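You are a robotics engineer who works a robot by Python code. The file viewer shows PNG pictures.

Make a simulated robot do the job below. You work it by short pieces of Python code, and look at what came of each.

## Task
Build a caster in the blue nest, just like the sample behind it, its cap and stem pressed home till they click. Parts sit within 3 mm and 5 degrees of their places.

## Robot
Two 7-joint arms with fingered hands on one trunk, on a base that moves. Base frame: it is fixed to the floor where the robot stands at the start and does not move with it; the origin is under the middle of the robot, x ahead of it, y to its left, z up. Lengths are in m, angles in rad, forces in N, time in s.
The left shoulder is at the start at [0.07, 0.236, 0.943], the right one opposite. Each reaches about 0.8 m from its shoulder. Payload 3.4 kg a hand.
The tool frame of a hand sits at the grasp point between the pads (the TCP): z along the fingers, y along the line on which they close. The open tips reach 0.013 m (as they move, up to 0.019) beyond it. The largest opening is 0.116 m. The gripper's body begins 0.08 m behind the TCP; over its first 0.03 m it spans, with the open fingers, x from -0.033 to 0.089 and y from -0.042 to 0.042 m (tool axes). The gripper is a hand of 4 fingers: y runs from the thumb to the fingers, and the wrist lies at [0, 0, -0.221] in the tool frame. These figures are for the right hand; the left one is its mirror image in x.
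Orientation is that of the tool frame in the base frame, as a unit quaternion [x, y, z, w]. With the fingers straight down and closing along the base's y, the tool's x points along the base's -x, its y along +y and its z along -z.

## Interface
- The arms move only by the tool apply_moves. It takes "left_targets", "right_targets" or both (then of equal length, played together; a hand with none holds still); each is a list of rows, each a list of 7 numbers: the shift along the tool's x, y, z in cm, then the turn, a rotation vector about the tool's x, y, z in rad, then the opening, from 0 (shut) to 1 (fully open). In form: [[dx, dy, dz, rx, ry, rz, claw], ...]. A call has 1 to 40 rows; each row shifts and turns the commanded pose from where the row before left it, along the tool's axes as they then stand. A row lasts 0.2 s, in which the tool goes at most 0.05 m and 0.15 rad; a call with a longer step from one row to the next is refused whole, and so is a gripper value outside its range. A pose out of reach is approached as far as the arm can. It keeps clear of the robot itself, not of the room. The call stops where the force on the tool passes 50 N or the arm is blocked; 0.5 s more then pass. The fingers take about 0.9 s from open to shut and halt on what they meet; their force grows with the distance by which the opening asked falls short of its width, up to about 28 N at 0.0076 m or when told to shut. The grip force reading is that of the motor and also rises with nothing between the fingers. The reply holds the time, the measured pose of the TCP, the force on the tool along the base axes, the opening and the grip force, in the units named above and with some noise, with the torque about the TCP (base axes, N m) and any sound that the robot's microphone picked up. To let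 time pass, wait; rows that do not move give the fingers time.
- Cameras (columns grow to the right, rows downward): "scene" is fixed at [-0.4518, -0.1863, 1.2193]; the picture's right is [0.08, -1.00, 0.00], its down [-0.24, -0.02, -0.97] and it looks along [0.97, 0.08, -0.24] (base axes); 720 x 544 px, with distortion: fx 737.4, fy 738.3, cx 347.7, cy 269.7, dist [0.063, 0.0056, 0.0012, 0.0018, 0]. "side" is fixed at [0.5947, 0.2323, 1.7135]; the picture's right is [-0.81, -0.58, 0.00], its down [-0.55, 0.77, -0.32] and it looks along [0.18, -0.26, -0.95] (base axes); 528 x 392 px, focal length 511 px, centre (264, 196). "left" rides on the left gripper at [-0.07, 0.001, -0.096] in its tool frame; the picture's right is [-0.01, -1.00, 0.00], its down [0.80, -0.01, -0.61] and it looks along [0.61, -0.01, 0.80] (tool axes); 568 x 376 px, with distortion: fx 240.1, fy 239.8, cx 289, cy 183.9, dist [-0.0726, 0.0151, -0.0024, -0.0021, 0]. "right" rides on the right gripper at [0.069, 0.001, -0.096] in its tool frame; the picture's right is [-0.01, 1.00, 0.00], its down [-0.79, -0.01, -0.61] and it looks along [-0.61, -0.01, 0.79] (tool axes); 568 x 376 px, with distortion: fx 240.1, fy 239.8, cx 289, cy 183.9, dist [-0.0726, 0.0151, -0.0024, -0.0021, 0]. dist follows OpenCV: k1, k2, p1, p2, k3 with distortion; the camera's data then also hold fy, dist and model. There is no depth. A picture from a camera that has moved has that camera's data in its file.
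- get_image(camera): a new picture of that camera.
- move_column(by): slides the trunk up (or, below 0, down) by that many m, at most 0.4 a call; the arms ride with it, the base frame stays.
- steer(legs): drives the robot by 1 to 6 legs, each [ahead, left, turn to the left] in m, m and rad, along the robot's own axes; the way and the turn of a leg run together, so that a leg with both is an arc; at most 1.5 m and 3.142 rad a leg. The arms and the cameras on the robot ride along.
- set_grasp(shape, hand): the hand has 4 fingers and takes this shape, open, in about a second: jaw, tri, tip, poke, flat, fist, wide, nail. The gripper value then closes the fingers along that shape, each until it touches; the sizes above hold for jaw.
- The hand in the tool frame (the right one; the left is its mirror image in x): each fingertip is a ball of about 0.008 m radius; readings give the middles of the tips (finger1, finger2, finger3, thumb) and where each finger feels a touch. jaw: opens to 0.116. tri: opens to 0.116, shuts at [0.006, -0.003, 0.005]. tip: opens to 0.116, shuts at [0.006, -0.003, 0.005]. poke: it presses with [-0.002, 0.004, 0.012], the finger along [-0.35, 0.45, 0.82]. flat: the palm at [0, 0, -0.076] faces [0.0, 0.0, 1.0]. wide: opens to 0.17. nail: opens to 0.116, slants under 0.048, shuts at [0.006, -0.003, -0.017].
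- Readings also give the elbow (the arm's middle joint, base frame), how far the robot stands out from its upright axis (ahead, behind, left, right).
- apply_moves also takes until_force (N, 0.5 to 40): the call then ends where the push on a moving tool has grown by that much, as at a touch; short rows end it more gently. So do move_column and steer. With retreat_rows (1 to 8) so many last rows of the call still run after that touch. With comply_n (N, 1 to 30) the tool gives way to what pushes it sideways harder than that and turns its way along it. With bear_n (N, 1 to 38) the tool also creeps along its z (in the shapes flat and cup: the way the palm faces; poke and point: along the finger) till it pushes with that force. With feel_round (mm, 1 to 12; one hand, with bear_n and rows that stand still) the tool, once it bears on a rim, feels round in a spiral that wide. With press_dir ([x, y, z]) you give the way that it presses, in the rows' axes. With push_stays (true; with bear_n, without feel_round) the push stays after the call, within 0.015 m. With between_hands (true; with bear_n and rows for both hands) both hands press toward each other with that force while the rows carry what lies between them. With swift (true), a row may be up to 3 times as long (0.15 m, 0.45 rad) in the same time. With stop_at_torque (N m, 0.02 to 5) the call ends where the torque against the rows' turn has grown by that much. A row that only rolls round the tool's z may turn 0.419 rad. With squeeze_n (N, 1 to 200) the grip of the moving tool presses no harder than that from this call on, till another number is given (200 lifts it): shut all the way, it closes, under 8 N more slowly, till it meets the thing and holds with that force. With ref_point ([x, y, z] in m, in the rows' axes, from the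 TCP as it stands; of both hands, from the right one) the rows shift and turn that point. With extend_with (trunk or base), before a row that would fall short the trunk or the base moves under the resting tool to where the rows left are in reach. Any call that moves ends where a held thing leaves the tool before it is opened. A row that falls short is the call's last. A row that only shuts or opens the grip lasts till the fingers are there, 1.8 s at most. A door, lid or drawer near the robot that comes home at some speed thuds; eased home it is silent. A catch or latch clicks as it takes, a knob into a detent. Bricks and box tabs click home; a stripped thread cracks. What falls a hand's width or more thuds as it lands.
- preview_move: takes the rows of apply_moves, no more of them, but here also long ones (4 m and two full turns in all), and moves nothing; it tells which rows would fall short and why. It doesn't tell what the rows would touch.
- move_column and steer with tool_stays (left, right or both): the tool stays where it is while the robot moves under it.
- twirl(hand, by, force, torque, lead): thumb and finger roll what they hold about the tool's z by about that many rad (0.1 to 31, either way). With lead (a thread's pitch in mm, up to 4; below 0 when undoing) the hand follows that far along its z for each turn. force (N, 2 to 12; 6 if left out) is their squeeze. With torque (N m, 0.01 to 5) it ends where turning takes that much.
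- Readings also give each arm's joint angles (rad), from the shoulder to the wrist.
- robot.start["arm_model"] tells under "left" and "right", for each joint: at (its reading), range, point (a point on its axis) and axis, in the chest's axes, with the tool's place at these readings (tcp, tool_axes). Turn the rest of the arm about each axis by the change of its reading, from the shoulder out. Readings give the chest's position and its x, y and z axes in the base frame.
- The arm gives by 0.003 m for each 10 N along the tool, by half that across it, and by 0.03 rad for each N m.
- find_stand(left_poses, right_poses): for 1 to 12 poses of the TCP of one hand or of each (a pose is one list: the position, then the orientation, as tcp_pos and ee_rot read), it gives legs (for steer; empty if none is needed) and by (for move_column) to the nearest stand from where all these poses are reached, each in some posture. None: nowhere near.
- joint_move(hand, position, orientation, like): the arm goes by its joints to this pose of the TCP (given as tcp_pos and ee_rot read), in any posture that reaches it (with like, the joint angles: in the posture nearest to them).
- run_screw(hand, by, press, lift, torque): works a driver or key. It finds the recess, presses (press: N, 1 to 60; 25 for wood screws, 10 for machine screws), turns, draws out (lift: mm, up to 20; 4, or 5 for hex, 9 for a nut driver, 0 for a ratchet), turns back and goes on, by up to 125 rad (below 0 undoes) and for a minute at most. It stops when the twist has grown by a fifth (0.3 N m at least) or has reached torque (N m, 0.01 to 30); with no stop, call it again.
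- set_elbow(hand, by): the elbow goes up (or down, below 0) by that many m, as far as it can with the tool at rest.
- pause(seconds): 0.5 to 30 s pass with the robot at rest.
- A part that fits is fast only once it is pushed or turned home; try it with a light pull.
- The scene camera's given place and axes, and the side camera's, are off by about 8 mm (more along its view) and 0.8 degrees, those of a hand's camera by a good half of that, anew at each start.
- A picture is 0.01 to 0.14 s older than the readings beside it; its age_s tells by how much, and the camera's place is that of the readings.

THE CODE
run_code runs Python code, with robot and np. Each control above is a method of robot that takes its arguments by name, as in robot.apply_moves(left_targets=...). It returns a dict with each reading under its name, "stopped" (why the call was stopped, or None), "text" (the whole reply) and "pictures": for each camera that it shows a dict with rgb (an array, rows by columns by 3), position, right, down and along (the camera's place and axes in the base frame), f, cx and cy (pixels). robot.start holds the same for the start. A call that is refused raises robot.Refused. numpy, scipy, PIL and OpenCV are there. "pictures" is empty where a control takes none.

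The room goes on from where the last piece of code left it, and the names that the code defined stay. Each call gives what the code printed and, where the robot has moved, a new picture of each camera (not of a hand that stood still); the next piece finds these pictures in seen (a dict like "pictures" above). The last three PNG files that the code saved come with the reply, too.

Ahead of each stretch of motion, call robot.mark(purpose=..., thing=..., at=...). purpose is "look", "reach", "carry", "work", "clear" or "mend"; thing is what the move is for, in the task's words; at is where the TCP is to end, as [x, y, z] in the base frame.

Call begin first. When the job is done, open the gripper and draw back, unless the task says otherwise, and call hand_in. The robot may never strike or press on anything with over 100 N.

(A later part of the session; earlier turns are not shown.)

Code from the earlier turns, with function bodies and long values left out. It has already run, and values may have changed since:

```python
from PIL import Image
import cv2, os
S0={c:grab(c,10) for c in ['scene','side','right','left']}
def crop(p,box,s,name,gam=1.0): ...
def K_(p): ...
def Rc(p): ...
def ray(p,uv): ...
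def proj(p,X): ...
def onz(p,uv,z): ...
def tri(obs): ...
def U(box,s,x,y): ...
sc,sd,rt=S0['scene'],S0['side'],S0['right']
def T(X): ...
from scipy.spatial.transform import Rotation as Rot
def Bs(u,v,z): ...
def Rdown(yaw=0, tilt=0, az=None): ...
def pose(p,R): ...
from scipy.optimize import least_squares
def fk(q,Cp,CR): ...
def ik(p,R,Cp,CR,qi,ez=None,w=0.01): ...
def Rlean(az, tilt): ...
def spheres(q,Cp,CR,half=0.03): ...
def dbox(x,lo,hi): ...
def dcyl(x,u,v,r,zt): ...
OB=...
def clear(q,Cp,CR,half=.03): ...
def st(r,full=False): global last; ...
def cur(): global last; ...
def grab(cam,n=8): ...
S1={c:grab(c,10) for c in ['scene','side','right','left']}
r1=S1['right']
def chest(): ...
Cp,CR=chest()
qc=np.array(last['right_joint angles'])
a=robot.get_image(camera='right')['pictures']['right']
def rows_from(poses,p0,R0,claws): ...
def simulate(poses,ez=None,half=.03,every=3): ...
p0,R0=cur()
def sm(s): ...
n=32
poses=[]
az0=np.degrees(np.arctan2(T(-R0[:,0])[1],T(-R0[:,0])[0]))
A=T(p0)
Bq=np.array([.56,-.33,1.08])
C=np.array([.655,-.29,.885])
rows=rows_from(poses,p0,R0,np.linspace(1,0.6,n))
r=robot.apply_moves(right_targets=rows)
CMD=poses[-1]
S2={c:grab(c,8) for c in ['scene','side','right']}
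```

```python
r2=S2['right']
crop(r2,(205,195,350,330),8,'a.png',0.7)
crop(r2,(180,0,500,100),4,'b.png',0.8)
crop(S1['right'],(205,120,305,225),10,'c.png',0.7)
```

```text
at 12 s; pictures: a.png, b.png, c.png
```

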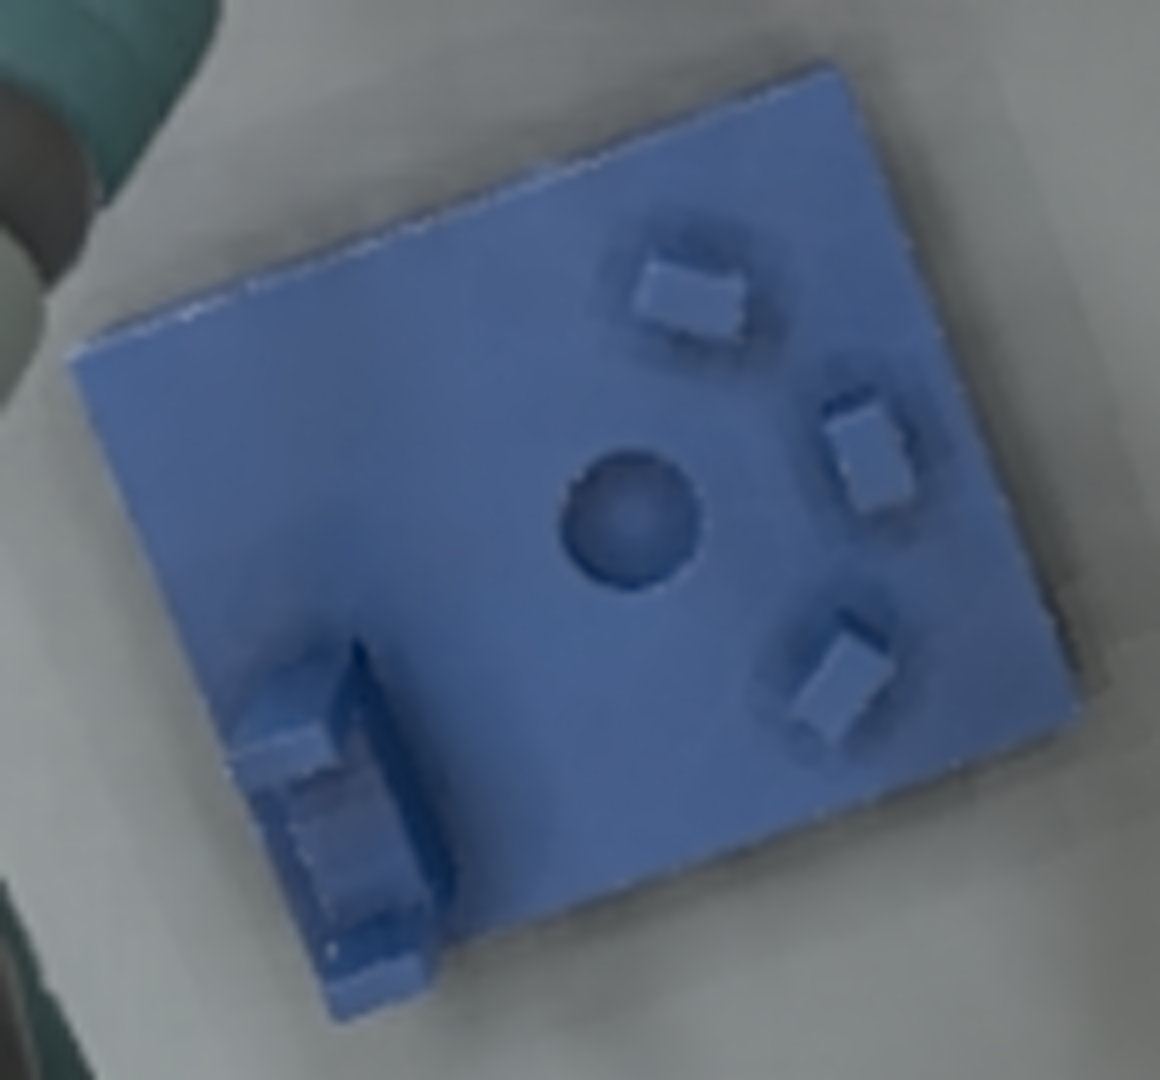

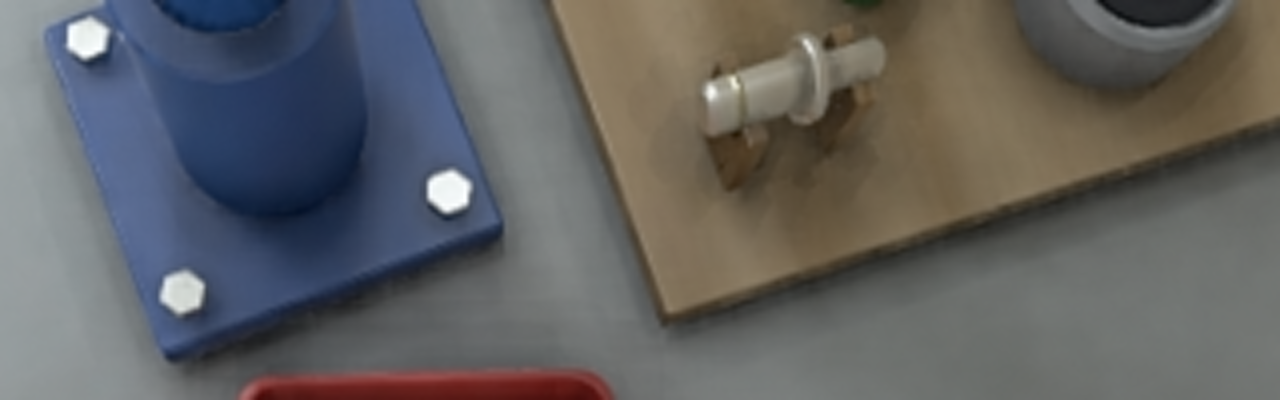

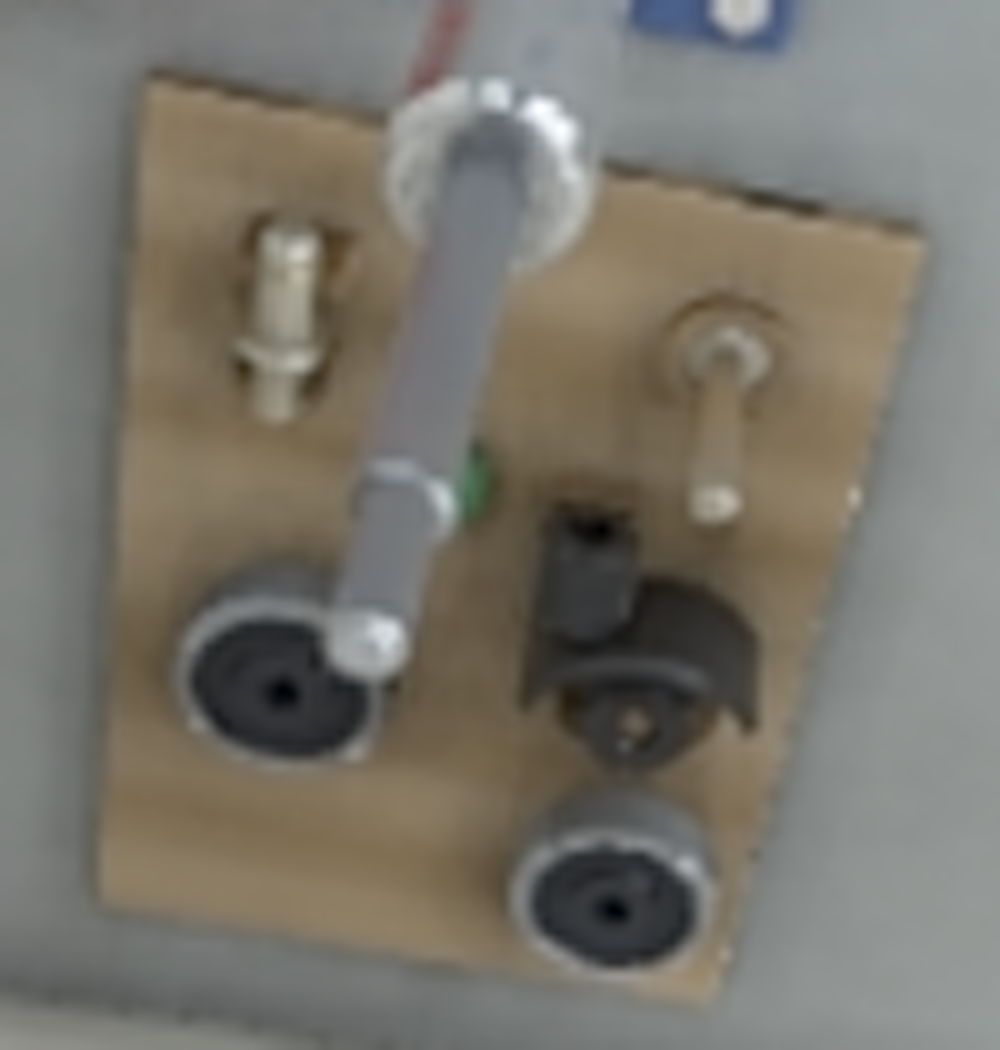

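```python
r0=S0['right']; r0['tcp']=(np.array(robot.start['right_tcp_pos']),Rot.from_quat(robot.start['right_ee_rot']).as_matrix())
for v in (r0,r1,r2):
    p,R=v['tcp']; print(R.T@(v['position']-p), Rot.from_matrix(R.T@Rc(v).T).as_rotvec())
tc0=np.mean([v['tcp'][1].T@(v['position']-v['tcp'][0]) for v in (r0,r1,r2)],0)
Rc0=Rot.from_matrix([v['tcp'][1].T@Rc(v).T for v in (r0,r1,r2)]).mean().as_matrix()
def blob(p,uv,rad,dark=False):
    g=p['f32'].min(2) if not dark else -p['f32'].mean(2)
    u,v=uv
    for it in range(3):
        yy,xx=np.mgrid[0:g.shape[0],0:g.shape[1]]; m=np.hypot(xx-u,yy-v)<rad
        lo,hi=np.percentile(g[m],15),np.percentile(g[m],95)
        w=np.clip((g-lo)/(hi-lo)-0.3,0,0.4)*m; u,v=(w*xx).sum()/w.sum(),(w*yy).sum()/w.sum()
    return (u,v)
V=dict(r0=r0,r1=r1,r2=r2,sd=sd,sc=sc)
O=[]
def add(vn,box,s,d,rad=None,dark=False,sig=.4):
    for k,xy in d.items():
        uv=U(box,s,*xy)
        if rad: uv=blob(V[vn],uv,rad,dark)
        O.append((vn,k,np.array(uv),sig))
add('r0',(230,195),9,dict(hole=(387,328),nBL=(597,413),nBR=(265,462),nFR=(138,183)))
add('r0',(220,190),6,dict(bFR=(860,177),bFL=(1065,143),bBR=(862,302)),4)
add('r0',(335,230),14,dict(w1=(405,793),tFR=(135,320),tBR=(180,975)))
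add('r1',(90,0),4,dict(bFR=(628,307),bFL=(783,339),bBR=(613,456),bBL=(756,483)),5.5,sig=.3)
add('r1',(90,0),4,dict(wa1=(1002,191),wa2=(962,329),wa3=(928,448)),5,True,.3)
add('r1',(90,0),4,dict(hole=(179,197),nFR=(47,20),nFL=(280,60),nBL=(293,317),nBR=(98,287)))
add('r1',(205,120),10,dict(tFR=(150,82),tFL=(925,240),tBR=(100,905),tBL=(712,1003),w1=(283,692),w2=(614,907),axle=(715,502),rod=(372,648)))
add('r2',(205,195),8,dict(nFL=(68,358),nBL=(835,68),nBR=(1080,713),hole=(631,520)),sig=.3)
add('r2',(180,0),4,dict(bFL=(88,40),bFR=(183,293),bBR=(449,191)),9,sig=.3)
add('r2',(180,0),4,dict(tFR=(666,315)))
add('sd',(170,60),5,dict(bBR=(621,750),bFR=(787,819),bBL=(551,908),bFL=(718,980)),4.5,sig=.3)
add('sd',(0,0),2,dict(wa1=(675,621),wa2=(618,597),wa3=(562,572)),4,True,.3)
add('sd',(170,60),5,dict(rod=(735,637)))
add('sd',(240,65),7,dict(hole=(889,547),nBR=(808,372),nBL=(700,615),nFL=(1020,745),nFR=(1122,495)))
add('sd',(175,145),10,dict(w1=(377,252),axle=(638,775),tFR=(1090,378),tFL=(738,1100)))
add('sc',(360,270),10,dict(hole=(657,962),nBL=(355,886),nBR=(838,858),nFL=(478,1112),nFR=(1000,1085)))
add('sc',(230,260),10,dict(w1=(735,573),axle=(295,540),tFR=(1018,905),tBR=(918,510),tBL=(140,540)))
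def nomtool(v):
    R=Rc(v).T@Rc0.T; return v['position']-R@tc0,R
def mkcam(v,pos,Rm):
    c=dict(v); c['position']=pos; c['right'],c['down'],c['along']=Rm.T; return c
MOUNT=np.zeros(6)
def handcam(v,p,R,m=None):
    m=MOUNT if m is None else m
    return mkcam(v,p+R@(tc0+m[:3]),R@Rot.from_rotvec(m[3:]).as_matrix()@Rc0)
TOOLOBS=[]
def BA(verbose=True):
    global MOUNT,PTS,CAM,POSE
    names=sorted({o[1] for o in O}); vs=list(V)
    X0=[]
    for k in names:
        ob=[(V[o[0]],o[2]) for o in O if o[1]==k]
        X0.append(tri(ob)[0] if len(ob)>1 else onz(*ob[0],0.79))
    X0=np.array(X0)
    def cams(x):
        cs={};ps={}
        for i,vn in enumerate(vs):
            d=x[6+6*i:12+6*i]; v=V[vn]
            if vn[0]=='r':
                p,R=v.get('best',None) or nomtool(v); p=p+d[:3]; R=Rot.from_rotvec(d[3:]).as_matrix()@R
                cs[vn]=handcam(v,p,R,x[:6]); ps[vn]=(p,R)
            else: cs[vn]=mkcam(v,v['position']+d[:3],Rot.from_rotvec(d[3:]).as_matrix()@Rc(v).T)
        return cs,ps
    n0=6+6*len(vs)
    def f(x):
        cs,_=cams(x); X=x[n0:].reshape(-1,3); r=[]
        for vn in vs:
            oo=[o for o in O if o[0]==vn]
            if oo:
                pr=proj(cs[vn],X[[names.index(o[1]) for o in oo]])
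                r+=list(((pr-np.array([o[2] for o in oo]))/np.array([o[3] for o in oo])[:,None]).ravel())
        c=handcam(r0,np.zeros(3),np.eye(3),x[:6])
        for Xt,uv,sg in TOOLOBS: r+=list((proj(c,Xt)[0]-uv)/np.array(sg))
        r+=list(x[:3]/.003)+list(x[3:6]/.005)
        for i,vn in enumerate(vs):
            d=x[6+6*i:12+6*i]
            r+=list(d[:3]/(.0006 if vn[0]=='r' else .008))+list(d[3:]/(.0018 if vn[0]=='r' else .01))
        r+=list((X-X0).ravel()/.05)
        return np.array(r)
    s=least_squares(f,np.r_[np.zeros(n0),X0.ravel()],loss='soft_l1',x_scale=.001)
    MOUNT=s.x[:6]; CAM,POSE=cams(s.x); PTS=dict(zip(names,s.x[n0:].reshape(-1,3)))
    sg=np.sqrt(np.diag(np.linalg.inv(s.jac.T@s.jac)))
    print('mount',MOUNT,'+-',sg[:6])
    if verbose:
        for i,k in enumerate(names):
            print(k,T(PTS[k]),np.round(sg[n0+3*i:n0+3*i+3]*1000,1),{o[0]:list(map(float,np.round(proj(CAM[o[0]],PTS[k])[0]-o[2],1))) for o in O if o[1]==k})
BA()
c=handcam(r0,np.zeros(3),np.eye(3)); print(proj(c,last['right_fingertips']))
crop(r2,(170,100,430,240),5,'a.png',0.7)
```

```text
[ 0.0687 -0.0008 -0.0952] [-0.5094 -0.5146  1.5183]
[ 0.0701 -0.0018 -0.0953] [-0.5072 -0.5122  1.5193]
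[ 0.0677  0.0019 -0.096 ] [-0.5085 -0.5135  1.5182]
mount [-0.0056 -0.0044 -0.0002 -0.0007  0.0014  0.0012] +- [0.0015 0.0013 0.0026 0.0028 0.0032 0.003 ]
axle [ 0.7714 -0.0988  0.8276] [1.5 1.4 3.2] {'r1': [0.0, 0.1], 'sd': [0.1, 0.1], 'sc': [0.1, 0.0]}
bBL [ 0.6938 -0.1094  0.7742] [1.3 1.2 3.7] {'r1': [-0.0, 0.0], 'sd': [0.0, 0.0]}
bBR [ 0.6944 -0.1775  0.7748] [1.1 1.2 3. ] {'r0': [-0.1, -1.8], 'r1': [0.0, -1.2], 'r2': [0.1, -0.2], 'sd': [-0.0, -0.4]}
bFL [ 0.6262 -0.1093  0.7735] [1.  1.2 2.9] {'r0': [-0.2, 0.0], 'r1': [0.1, 0.1], 'r2': [-0.0, 0.0], 'sd': [0.0, -0.0]}
bFR [ 0.6264 -0.1774  0.7734] [1.  1.1 2.9] {'r0': [0.1, 0.2], 'r1': [0.0, 0.1], 'r2': [-0.1, 0.1], 'sd': [-0.0, 0.1]}
hole [ 0.6163 -0.3631  0.777 ] [1.2 1.1 2.9] {'r0': [-0.1, -0.1], 'r1': [0.2, 0.2], 'r2': [-0.1, 0.0], 'sd': [0.1, -0.2], 'sc': [-0.0, -0.0]}
nBL [ 0.6574 -0.3213  0.7762] [1.2 1.1 3. ] {'r0': [0.2, -0.0], 'r1': [-0.2, 0.4], 'r2': [-0.0, 0.1], 'sd': [0.0, 0.2], 'sc': [-0.1, 0.1]}
nBR [ 0.6581 -0.4042  0.7772] [1.4 1.1 3. ] {'r0': [0.1, 0.2], 'r1': [0.0, -0.3], 'r2': [-0.0, 0.0], 'sd': [-0.6, 0.0], 'sc': [0.1, 0.0]}
nFL [ 0.5605 -0.3218  0.7761] [1.1 1.1 2.9] {'r1': [-2.6, 0.0], 'r2': [0.0, -0.3], 'sd': [0.8, 0.0], 'sc': [0.0, 0.0]}
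nFR [ 0.5616 -0.4048  0.7761] [1.3 1.1 3. ] {'r0': [-0.2, 0.3], 'r1': [0.2, -0.2], 'sd': [-0.2, 0.2], 'sc': [0.1, -0.0]}
rod [ 0.6598 -0.1432  1.0294] [1.7 1.3 3.3] {'r1': [-0.0, 0.0], 'sd': [-0.0, 0.0]}
tBL [ 0.9663 -0.0684  0.7681] [3.8 2.1 4.1] {'r1': [0.1, 0.0], 'sc': [0.1, 0.0]}
tBR [ 0.9618 -0.2267  0.7696] [3.7 1.7 3.8] {'r0': [0.0, -0.2], 'r1': [-0.0, 0.1], 'sc': [-0.0, -0.1]}
tFL [ 0.7375 -0.0632  0.7693] [1.5 1.4 4. ] {'r1': [0.1, -0.0], 'sd': [-0.0, -0.1]}
tFR [ 0.7345 -0.2215  0.7678] [1.3 1.2 3.1] {'r0': [0.1, -0.2], 'r1': [-0.2, -0.1], 'r2': [0.1, 0.2], 'sd': [-0.0, 0.1], 'sc': [-0.7, -0.3]}
w1 [ 0.8684 -0.1827  0.7869] [1.9 1.5 3.3] {'r0': [0.1, 0.3], 'r1': [0.0, -0.0], 'sd': [0.0, -0.0], 'sc': [0.0, 0.2]}
w2 [ 0.9138 -0.1003  0.7927] [33.4  9.4 36.3] {'r1': [0.0, -0.0]}
wa1 [ 0.5501 -0.0343  0.7777] [1.  1.3 3.9] {'r1': [-0.1, 0.1], 'sd': [0.1, 0.1]}
wa2 [ 0.6052 -0.0341  0.7767] [1.1 1.3 3.7] {'r1': [0.0, -0.0], 'sd': [-0.0, -0.0]}
wa3 [ 0.6597 -0.0338  0.7772] [1.2 1.4 3.7] {'r1': [0.1, -0.1], 'sd': [-0.1, -0.1]}
[[392.3256 125.7037]
 [374.8048 190.329 ]
 [221.8835 192.5935]
 [203.9546 127.4865]]
at 12 s; pictures: a.png
```

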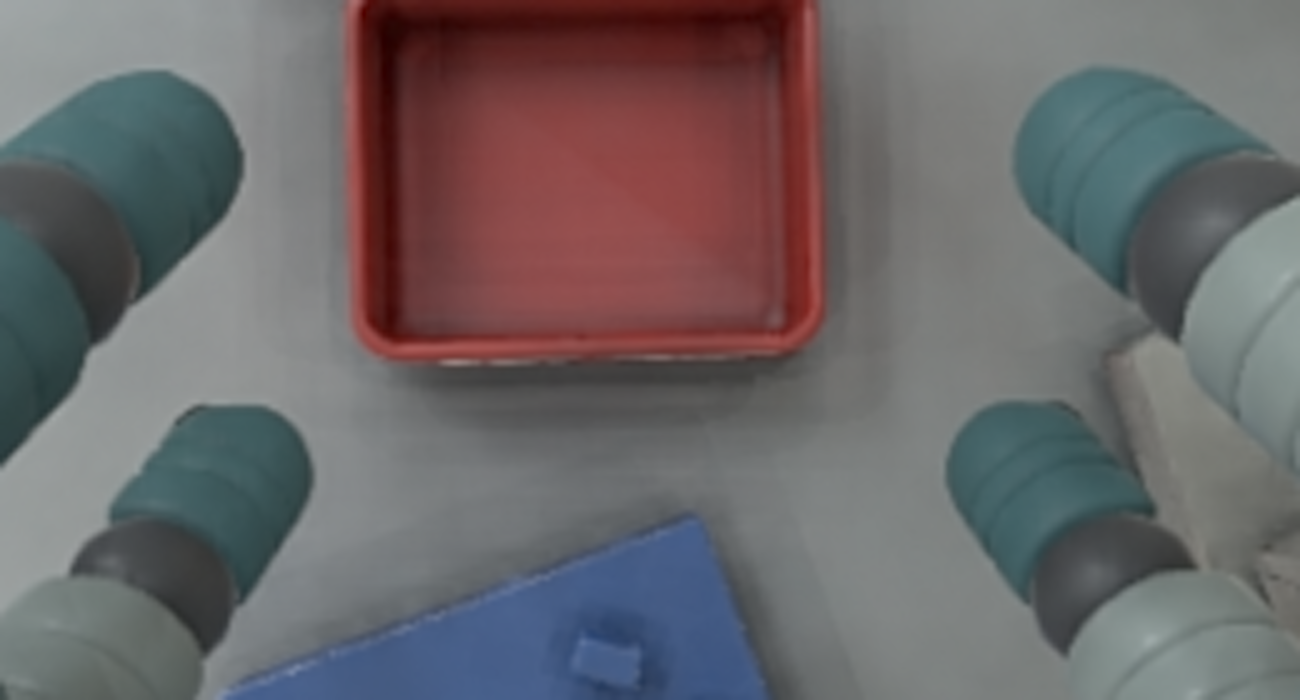

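```python
Bx=(170,100)
TOOLOBS=[(np.array([.019,-.0427,.005]),np.array(U(Bx,5,155,156)),(1.5,1.0)),(np.array([.019,.0427,.005]),np.array(U(Bx,5,1103,153)),(1.5,1.0)),
         (np.array([-.019,-.0427,.005]),np.array(U(Bx,5,240,478)),(1.5,1.0)),(np.array([-.019,.0427,.005]),np.array(U(Bx,5,1021,474)),(1.5,1.0))]
O[:]=[o for o in O if not((o[0]=='r1' and o[1] in('nFL','bBR')) or (o[0]=='r0' and o[1]=='bBR'))]
BA(False)
for k in ('axle','hole','w1','tFR','rod'): print(k,T(PTS[k]))
c=handcam(r0,np.zeros(3),np.eye(3)); print([proj(c,t[0])[0]-t[1] for t in TOOLOBS])
PIN=np.array([-.019,0,.005])
def PP(u,v,z,az,tilt=36):
    R=Rlean(az,tilt); return (Bs(u,v,z)-R@PIN,R)
def pinch(ps): return T(ps[0]+ps[1]@PIN)
from scipy.interpolate import PchipInterpolator
def plan(way,step=.03,rstep=.13,start=None,ease=True,nmin=2):
    # smooth path of the pinch point through poses
    W=[start or CMD]+list(way)
    Ps=np.array([w[0]+w[1]@PIN for w in W]); Rs=Rot.from_matrix([w[1] for w in W])
    seg=[max(np.linalg.norm(Ps[i+1]-Ps[i])/step,(Rs[i].inv()*Rs[i+1]).magnitude()/rstep,0.3) for i in range(len(W)-1)]
    t=np.r_[0,np.cumsum(seg)]
    Pt=np.array([T(p) for p in Ps]); fp=PchipInterpolator(t,Pt) if len(W)>2 else (lambda s:Pt[0]+(Pt[1]-Pt[0])*s/t[1])
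    rv=(Rs[0].inv()*Rs).as_rotvec(); fr=PchipInterpolator(t,rv) if len(W)>2 else (lambda s:rv[1]*s/t[1])
    n=max(nmin,int(np.ceil(t[-1]*(1.2 if ease else 1))))
    while True:
        out=[]
        for i in range(1,n+1):
            s=i/n; s=(0.55*s+0.45*sm(s)) if ease else s
            R=(Rs[0]*Rot.from_rotvec(fr(s*t[-1]))).as_matrix(); out.append((Bs(*fp(s*t[-1]))-R@PIN,R))
        rr=np.array(rows_from(out,*W[0],[0]*n))
        if np.linalg.norm(rr[:,:3],axis=1).max()<4.8 and np.linalg.norm(rr[:,3:6],axis=1).max()<.147: return out
        n+=1
CLAW=0.6; RES=[]
def run(poses,claw=None,**kw):
    global CMD,CLAW
    n=len(poses)
    if claw is None: claw=CLAW
    cl=np.linspace(CLAW,claw,n+1)[1:] if np.isscalar(claw) else claw
    r=robot.apply_moves(right_targets=rows_from(poses,*CMD,cl),**kw); st(r)
    CLAW=float(cl[-1])
    if r['stopped']: print(r['text']); CMD=cur()
    else: CMD=poses[-1]
    d=T(cur()[0]-CMD[0]); RES.append(d)
    print(' pinch cmd',pinch(CMD),'meas',pinch(cur()),'rot err',Rot.from_matrix(cur()[1]@CMD[1].T).as_rotvec())
    for k in r:
        if 'sound' in k or 'touch' in k or 'hear' in k: print(' ',k,r[k])
    return r
CMD=(CMD[0]+np.array([-.0008,.0004,.0004]),CMD[1])
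ps=plan([PP(.745,-.22,.858,-104),PP(.771,-.103,.842,-100)])
simulate(ps,half=.04,every=2)
```

```text
mount [-0.0039 -0.0022  0.0013  0.0028 -0.0042  0.001 ] +- [0.0006 0.0006 0.0008 0.0023 0.0023 0.0026]
axle [ 0.7725 -0.0977  0.8274]
hole [ 0.6178 -0.3628  0.7764]
w1 [ 0.87   -0.1817  0.787 ]
tFR [ 0.7358 -0.2208  0.7672]
rod [ 0.6605 -0.142   1.0274]
[array([0.6422, 0.0274]), array([ 0.7361, -0.5811]), array([-0.3355,  0.0876]), array([ 0.1627, -0.1091])]
0 [ 0.671 -0.281  0.884] [ 2.43  1.81 -2.24  1.91 -1.21  1.38 -2.43] 0.0 el [ 0.34 -0.48  1.  ] {'wall': 0.06, 'nest': 0.059}
2 [ 0.714 -0.252  0.88 ] [ 2.37  1.54 -2.33  1.77 -1.05  1.2  -2.51] 0.0 el [ 0.39 -0.48  1.05] {'wall': 0.069}
4 [ 0.747 -0.21   0.873] [ 2.24  1.3  -2.33  1.65 -0.89  1.07 -2.58] 0.0 el [ 0.44 -0.45  1.08] {'rod': 0.068, 'pole': 0.058, 'shelf': 0.041, 'sample': 0.062}
6 [ 0.765 -0.159  0.866] [ 2.14  1.13 -2.29  1.59 -0.81  0.97 -2.58] 0.0 el [ 0.47 -0.42  1.1 ] {'rod': 0.049, 'pole': 0.039, 'shelf': 0.023}
8 [ 0.773 -0.109  0.86 ] [ 2.07  0.99 -2.26  1.56 -0.77  0.9  -2.55] 0.0 el [ 0.5  -0.4   1.11] {'rod': 0.047, 'pole': 0.037, 'shelf': 0.018}
9 [ 0.773 -0.091  0.857] [ 2.05  0.94 -2.25  1.55 -0.76  0.87 -2.53] 0.0 el [ 0.51 -0.38  1.11] {'rod': 0.049, 'pole': 0.039, 'shelf': 0.018}
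at 12 s; pictures: none, as the robot has not moved
```

```python
def PP(u,v,z,az,tilt=40):
    R=Rlean(az,tilt); return (Bs(u,v,z)-R@PIN,R)
ps=plan([PP(.745,-.22,.848,-106),PP(.770,-.110,.838,-103)])
simulate(ps,half=.04,every=3)
r=run(ps,0.36); print(r['right_fingertips'])
def shot(name,n=8,others=False):
    v=grab('right',n); v['cmd']=CMD; V[name]=v; return v
r3=shot('r3'); crop(r3,(134,0,484,300),4,'a.png',0.7)
```

```text
0 [ 0.67  -0.282  0.882] [ 2.44  1.82 -2.25  1.92 -1.21  1.37 -2.43] 0.0 el [ 0.34 -0.48  0.99] {'wall': 0.061, 'nest': 0.056}
3 [ 0.731 -0.236  0.869] [ 2.32  1.47 -2.38  1.72 -0.94  1.08 -2.58] 0.0 el [ 0.4  -0.47  1.06] {'sample': 0.065}
6 [ 0.764 -0.165  0.859] [ 2.15  1.19 -2.34  1.63 -0.77  0.9  -2.62] 0.0 el [ 0.46 -0.43  1.09] {'rod': 0.051, 'pole': 0.041, 'shelf': 0.043}
9 [ 0.773 -0.099  0.854] [ 2.07  1.   -2.3   1.6  -0.71  0.79 -2.56] 0.0 el [ 0.49 -0.4   1.1 ] {'rod': 0.045, 'pole': 0.035, 'shelf': 0.034}
t 15.5 stopped None tcpT [ 0.772  -0.0984  0.8546] F [0.1, 0.5, 0.1] M [0.0, 0.01, -0.03] w 0.0414 0.1
 q [1.969, 1.059, -2.135, 1.623, -0.843, 0.838, -2.48] elbowT [ 0.489 -0.406  1.085] chest [0.179, 0.0367, 1.0412]
 pinch cmd [ 0.77  -0.11   0.838] meas [ 0.7695 -0.1094  0.8386] rot err [ 0.0003 -0.0034 -0.0007]
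[[0.0193, 0.0286, 0.0047], [-0.0194, 0.029, 0.0047], [-0.0195, -0.0295, 0.0054], [0.0191, -0.0289, 0.0043]]
at 15 s; pictures: scene, right, side, a.png
```

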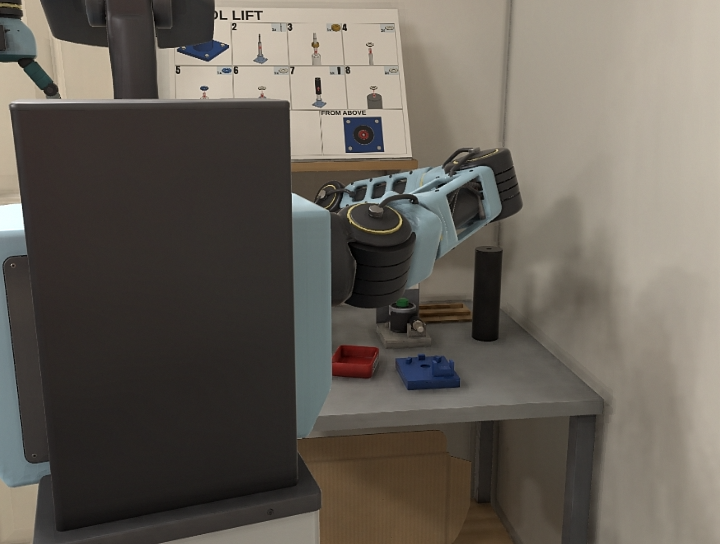

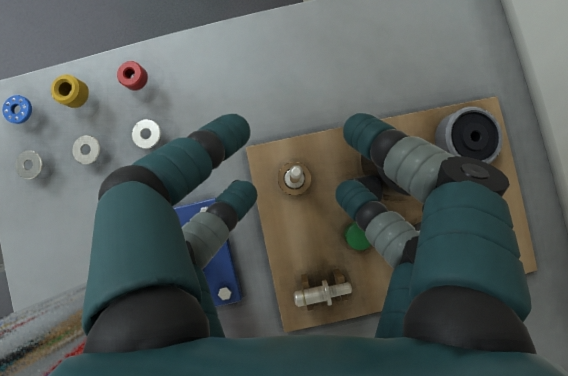

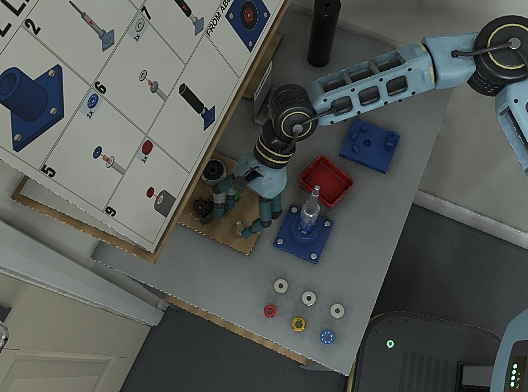

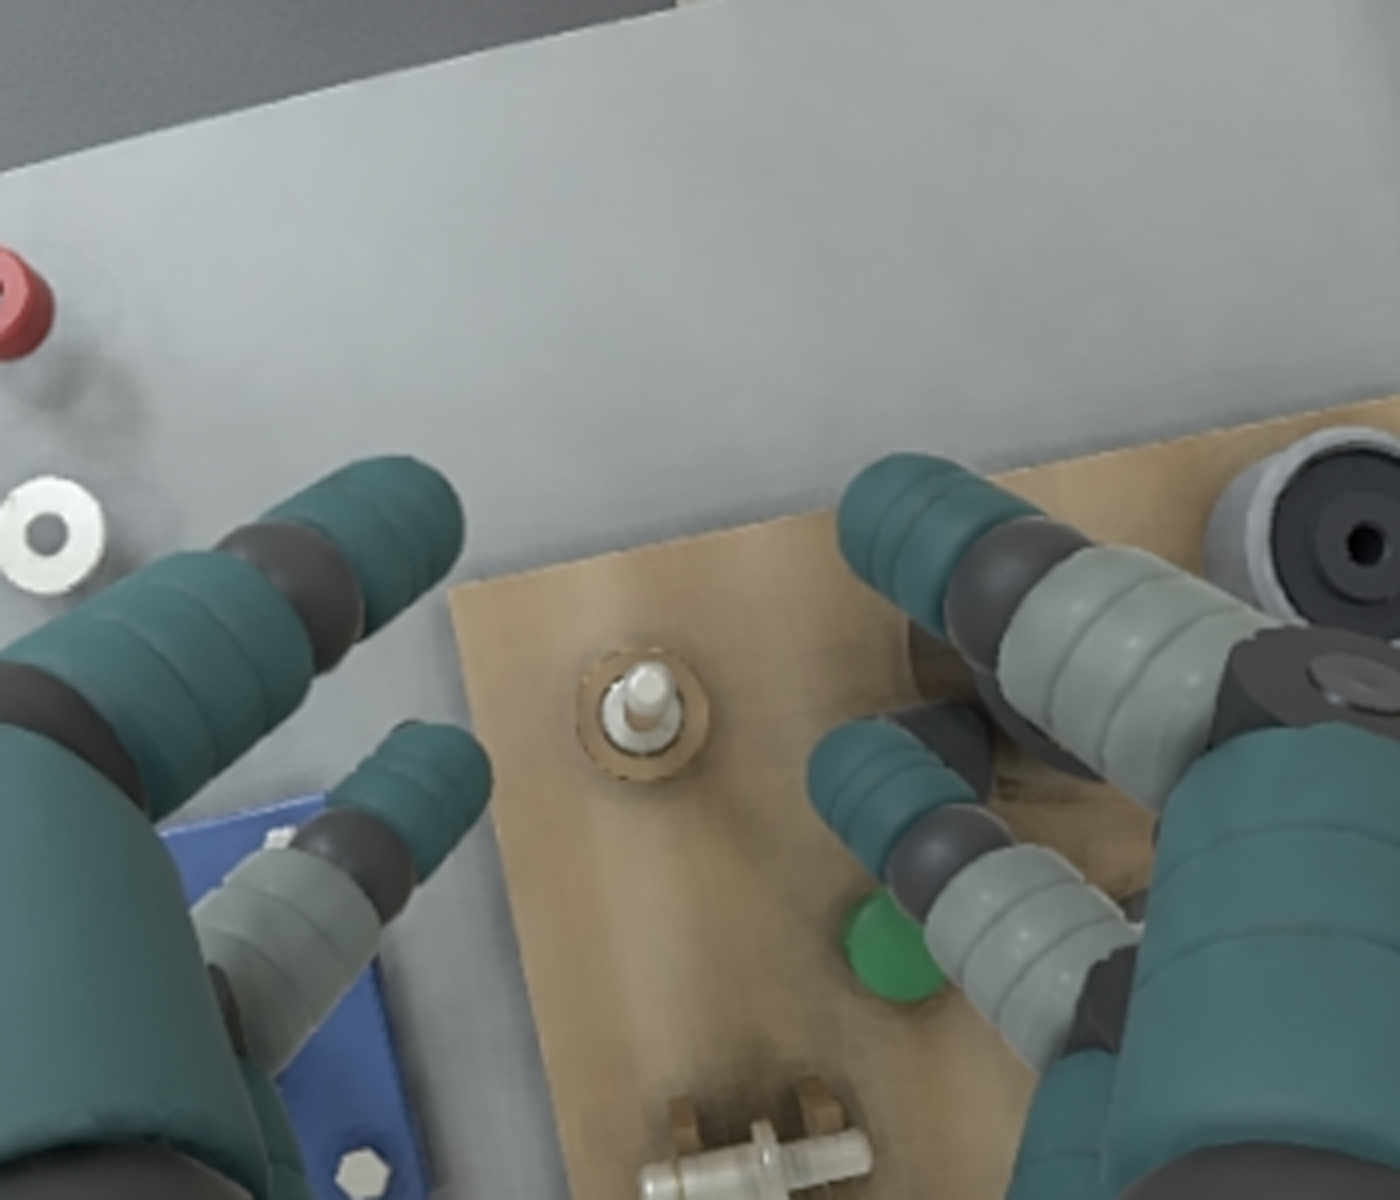

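```python
crop(r3,(265,150,325,210),16,'a.png',0.8)
crop(r3,(275,255,375,340),10,'b.png',0.8)
crop(r3,(420,85,550,290),6,'c.png',0.6)
```

```text
at 15 s; pictures: a.png, b.png, c.png
```

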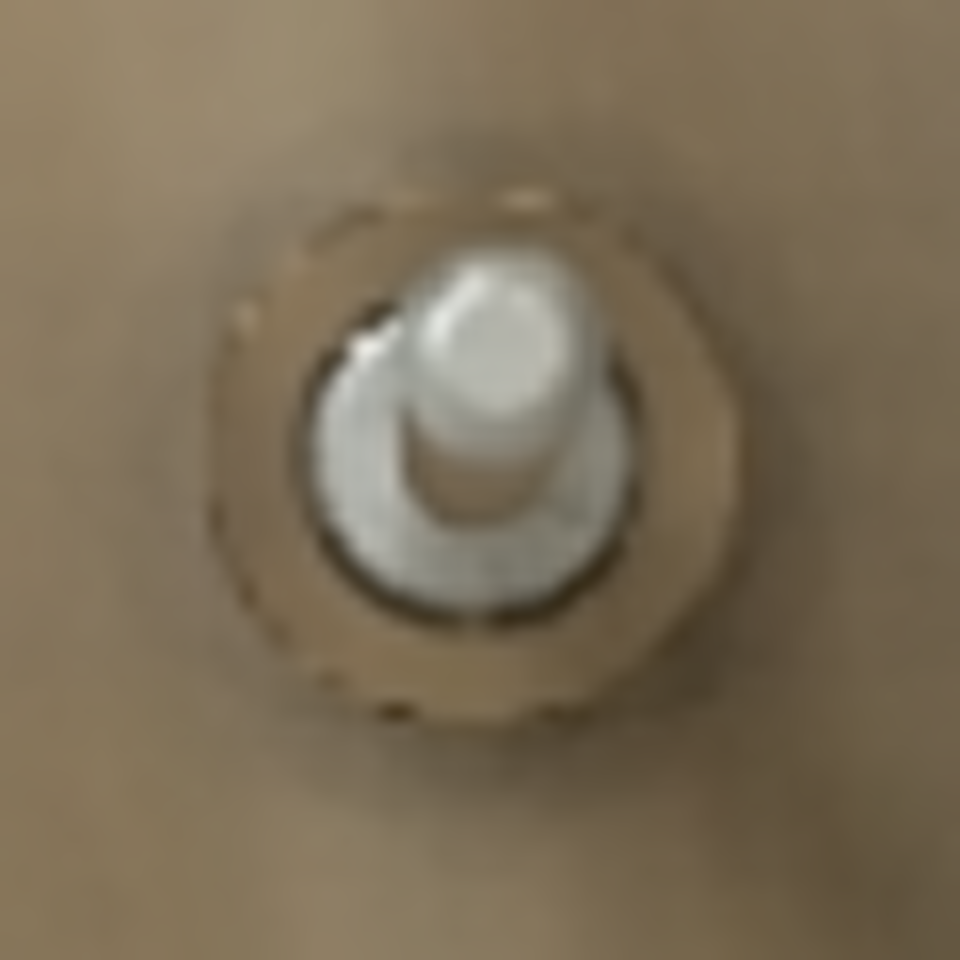

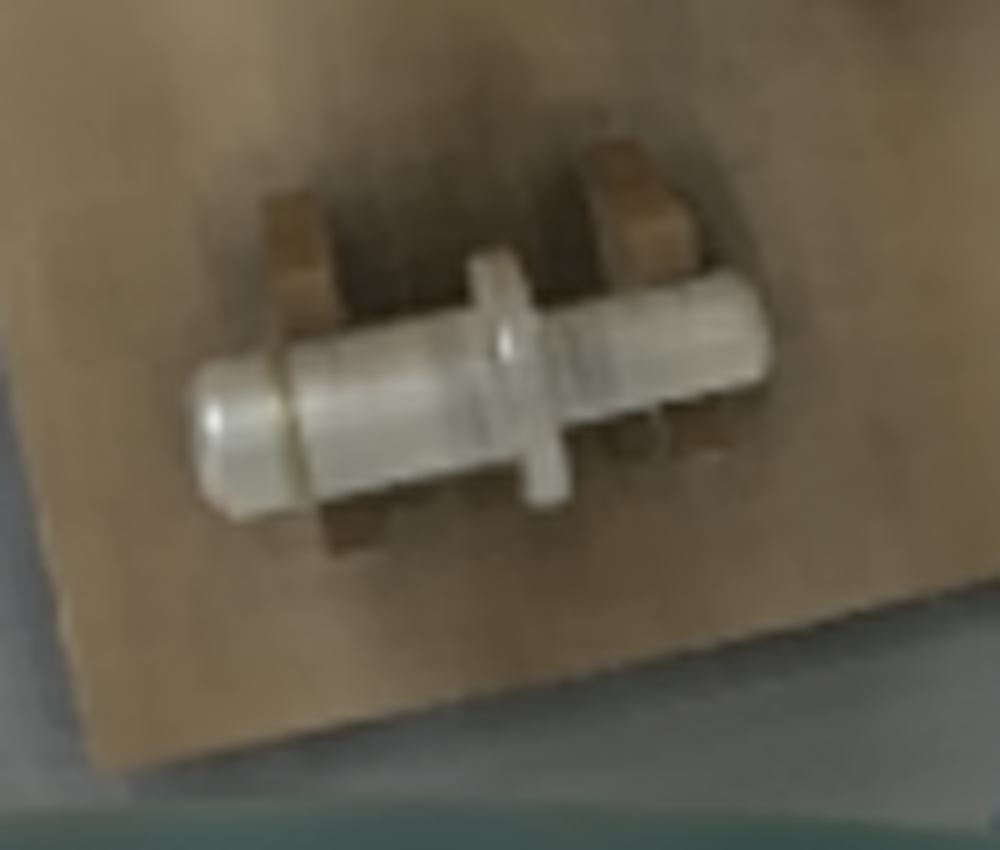

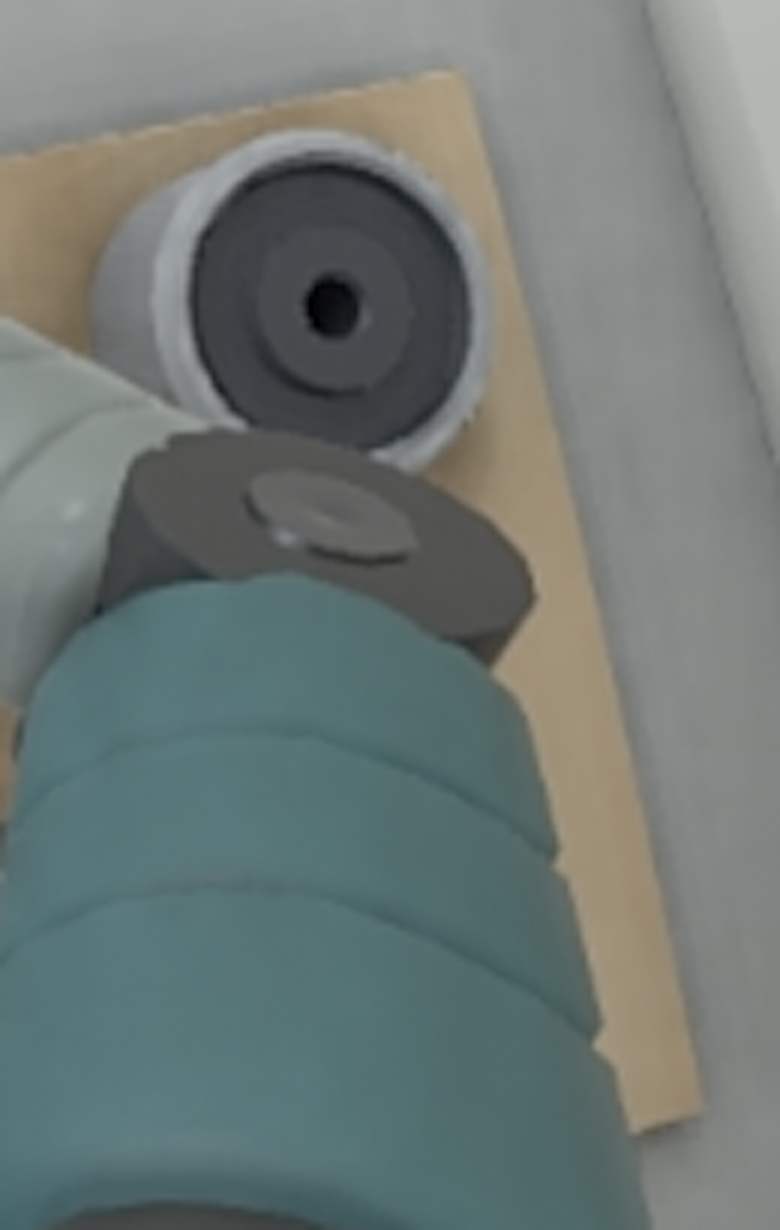

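```python
def setbest(v,w=0.5):
    p,R=nomtool(v); pc,Rc_=v['cmd']
    v['best']=(p*(1-w)+pc*w,Rot.from_matrix([R,Rc_]).mean([.75,.25]).as_matrix())
setbest(r3)
add('r3',(265,150),16,dict(axle=(500,347),head=(472,458)),sig=.25)
add('r3',(420,85),6,dict(w2=(333,307),tBL=(465,72),tBR=(703,1113)))
add('r3',(275,255),10,dict(tFR=(103,765)))
add('r3',(134,0),4,dict(tFL=(450,590)))
add('r3',(0,0),1,dict(wa3=(146,133),wa2=(86,150),wa1=(29,165)),8,True)
add('r3',(134,0),4,dict(bBR=(362,1173)),9)
add('r1',(205,120),10,dict(head=(728,358)),sig=.6)
add('sd',(175,145),10,dict(head=(650,855)),sig=.5)
BA()
print('pinch est',pinch(POSE['r3']),'cmd',pinch(CMD))
c3=CAM['r3']
def dia(c,uv1,uv2,z): return np.linalg.norm(onz(c,uv1,z)-onz(c,uv2,z))
print('wheel',dia(c3,U((420,85),6,153,300),U((420,85),6,493,305),PTS['w2'][2]),'hub',dia(c3,U((420,85),6,257,305),U((420,85),6,413,307),PTS['w2'][2]),'hole',dia(c3,U((420,85),6,304,305),U((420,85),6,363,307),PTS['w2'][2]))
```

```text
mount [-0.0044 -0.0025  0.0015  0.0018 -0.0023  0.0001] +- [0.0006 0.0005 0.0008 0.002  0.002  0.0022]
axle [ 0.7735 -0.0967  0.8261] [0.7 0.6 1.6] {'r1': [0.3, 0.4], 'sd': [-0.2, 0.1], 'sc': [-0.1, 0.1], 'r3': [-0.0, 0.1]}
bBL [ 0.6953 -0.1081  0.772 ] [0.9 0.7 2.3] {'r1': [-0.0, 0.0], 'sd': [0.0, 0.0]}
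bBR [ 0.6959 -0.1761  0.7717] [0.6 0.6 1.2] {'r2': [-0.0, -0.0], 'sd': [-0.0, -0.1], 'r3': [0.0, -0.0]}
bFL [ 0.6274 -0.108   0.7713] [0.6 0.6 1.2] {'r0': [-0.2, -0.0], 'r1': [0.1, 0.1], 'r2': [-0.0, -0.0], 'sd': [0.1, -0.0]}
bFR [ 0.6277 -0.1764  0.7714] [0.6 0.6 1.2] {'r0': [-0.0, 0.2], 'r1': [0.0, 0.1], 'r2': [-0.0, 0.1], 'sd': [-0.0, 0.1]}
head [ 0.7732 -0.0969  0.7707] [0.7 0.6 2.4] {'r3': [0.0, -0.0], 'r1': [-0.0, 0.0], 'sd': [0.2, 0.0]}
hole [ 0.6179 -0.3628  0.7755] [0.8 0.7 1.3] {'r0': [-0.2, -0.1], 'r1': [0.1, 0.3], 'r2': [-0.1, -0.0], 'sd': [0.1, -0.2], 'sc': [0.0, 0.0]}
nBL [ 0.6591 -0.3207  0.7748] [0.7 0.6 1.4] {'r0': [0.2, -0.1], 'r1': [-0.3, 0.5], 'r2': [-0.0, 0.0], 'sd': [0.1, 0.1], 'sc': [-0.0, 0.1]}
nBR [ 0.66   -0.4039  0.7758] [0.9 0.8 1.4] {'r0': [0.1, 0.2], 'r1': [-0.1, -0.2], 'r2': [-0.0, 0.0], 'sd': [-0.6, 0.0], 'sc': [0.1, 0.0]}
nFL [ 0.5619 -0.3216  0.7748] [0.8 0.7 1.4] {'r2': [0.0, -0.2], 'sd': [0.8, -0.1], 'sc': [0.2, -0.1]}
nFR [ 0.5631 -0.4045  0.7746] [1.  0.8 1.5] {'r0': [-0.2, 0.3], 'r1': [-0.0, -0.1], 'sd': [-0.3, 0.3], 'sc': [0.0, 0.0]}
rod [ 0.6611 -0.1418  1.0268] [1.6 0.7 2.1] {'r1': [-0.1, 0.0], 'sd': [-0.0, 0.1]}
tBL [ 0.9703 -0.0669  0.7659] [2.3 1.3 2.4] {'r1': [-0.1, 0.0], 'sc': [0.2, 0.1], 'r3': [-0.0, -0.1]}
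tBR [ 0.9637 -0.2255  0.7687] [1.8 0.9 1.8] {'r0': [0.0, -0.4], 'r1': [-0.0, -0.2], 'sc': [0.0, -0.2], 'r3': [0.1, -0.0]}
tFL [ 0.7398 -0.0616  0.7661] [0.7 0.7 1.7] {'r1': [0.0, -0.1], 'sd': [-0.3, -0.1], 'r3': [-0.1, 0.0]}
tFR [ 0.7363 -0.2207  0.7662] [0.7 0.6 1.2] {'r0': [-0.0, -0.3], 'r1': [-0.3, -0.1], 'r2': [0.3, 0.1], 'sd': [0.1, 0.0], 'sc': [-0.6, -0.3], 'r3': [-0.2, -0.1]}
w1 [ 0.8707 -0.1814  0.7855] [1.3 0.8 1.6] {'r0': [0.1, 0.2], 'r1': [0.1, -0.0], 'sd': [0.0, -0.1], 'sc': [0.0, 0.2]}
w2 [ 0.9298 -0.0977  0.7766] [14.   4.1 16.9] {'r1': [0.1, -0.2], 'r3': [0.1, -0.0]}
wa1 [ 0.551  -0.0329  0.7748] [0.7 0.7 1.3] {'r1': [-0.0, 0.0], 'sd': [0.0, 0.1], 'r3': [-0.0, 0.0]}
wa2 [ 0.6062 -0.0325  0.7752] [0.7 0.7 1.3] {'r1': [0.1, 0.0], 'sd': [0.1, -0.1], 'r3': [0.0, 0.0]}
wa3 [ 0.661  -0.0322  0.7749] [0.7 0.7 1.3] {'r1': [0.1, -0.1], 'sd': [-0.0, -0.1], 'r3': [0.0, -0.0]}
pinch est [ 0.77   -0.1103  0.8384] cmd [ 0.77  -0.11   0.838]
wheel 0.051352786336645584 hub 0.02361148995589843 hole 0.008920093052116771
at 15 s; pictures: none, as the robot has not moved
```

```python
r=run(plan([PP(.7735,-.0965,.816,-103)],step=.01),0.2); print(r['right_fingertips'])
r4=shot('r4')
def mark_img(v,c,box,s,pts,name,gam=.8,circles=()):
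    a=v['f32'][box[1]:box[3],box[0]:box[2]]
    a=cv2.resize(a,None,fx=s,fy=s,interpolation=cv2.INTER_CUBIC); a=(255*np.clip(a/255,0,1)**gam).astype(np.uint8).copy()
    f=lambda uv:((uv[0]-box[0]+.5)*s-.5,(uv[1]-box[1]+.5)*s-.5)
    for X in pts:
        x,y=f(proj(c,X)[0]); cv2.drawMarker(a,(int(round(x)),int(round(y))),(255,0,0),cv2.MARKER_CROSS,14,1)
    for cc in circles:
        X,rad=cc[:2]; col=cc[2] if len(cc)>2 else (255,255,0)
        for t in np.linspace(0,2*np.pi,48,endpoint=False):
            x,y=f(proj(c,X+rad*np.array([np.cos(t),np.sin(t),0]))[0]); cv2.circle(a,(int(round(x)),int(round(y))),1,col,-1)
    Image.fromarray(a).save(name)
c=handcam(r4,*CMD); Pw=CMD[0]+CMD[1]@PIN
mark_img(r4,c,(245,160,345,230),12,[Pw,Pw+[0,0,.01]],'a.png',circles=[(Pw+[0,0,.01],.004),(Pw-[0,0,.046],.008)])
```

```text
t 16.7 stopped None tcpT [ 0.7754 -0.0845  0.8326] F [-0.3, -0.5, 0.5] M [0.0, 0.0, -0.02] w 0.0245 0.1
 q [1.904, 1.014, -2.128, 1.599, -0.84, 0.78, -2.492] elbowT [ 0.503 -0.396  1.082] chest [0.1791, 0.0368, 1.0412]
 pinch cmd [ 0.7735 -0.0965  0.816 ] meas [ 0.7729 -0.0956  0.8166] rot err [ 0.0003 -0.0034 -0.0007]
[[0.0197, 0.0184, 0.0041], [-0.0192, 0.0193, 0.0041], [-0.0187, -0.0184, 0.0044], [0.0195, -0.0188, 0.0035]]
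at 17 s; pictures: scene, right, side, a.png
```

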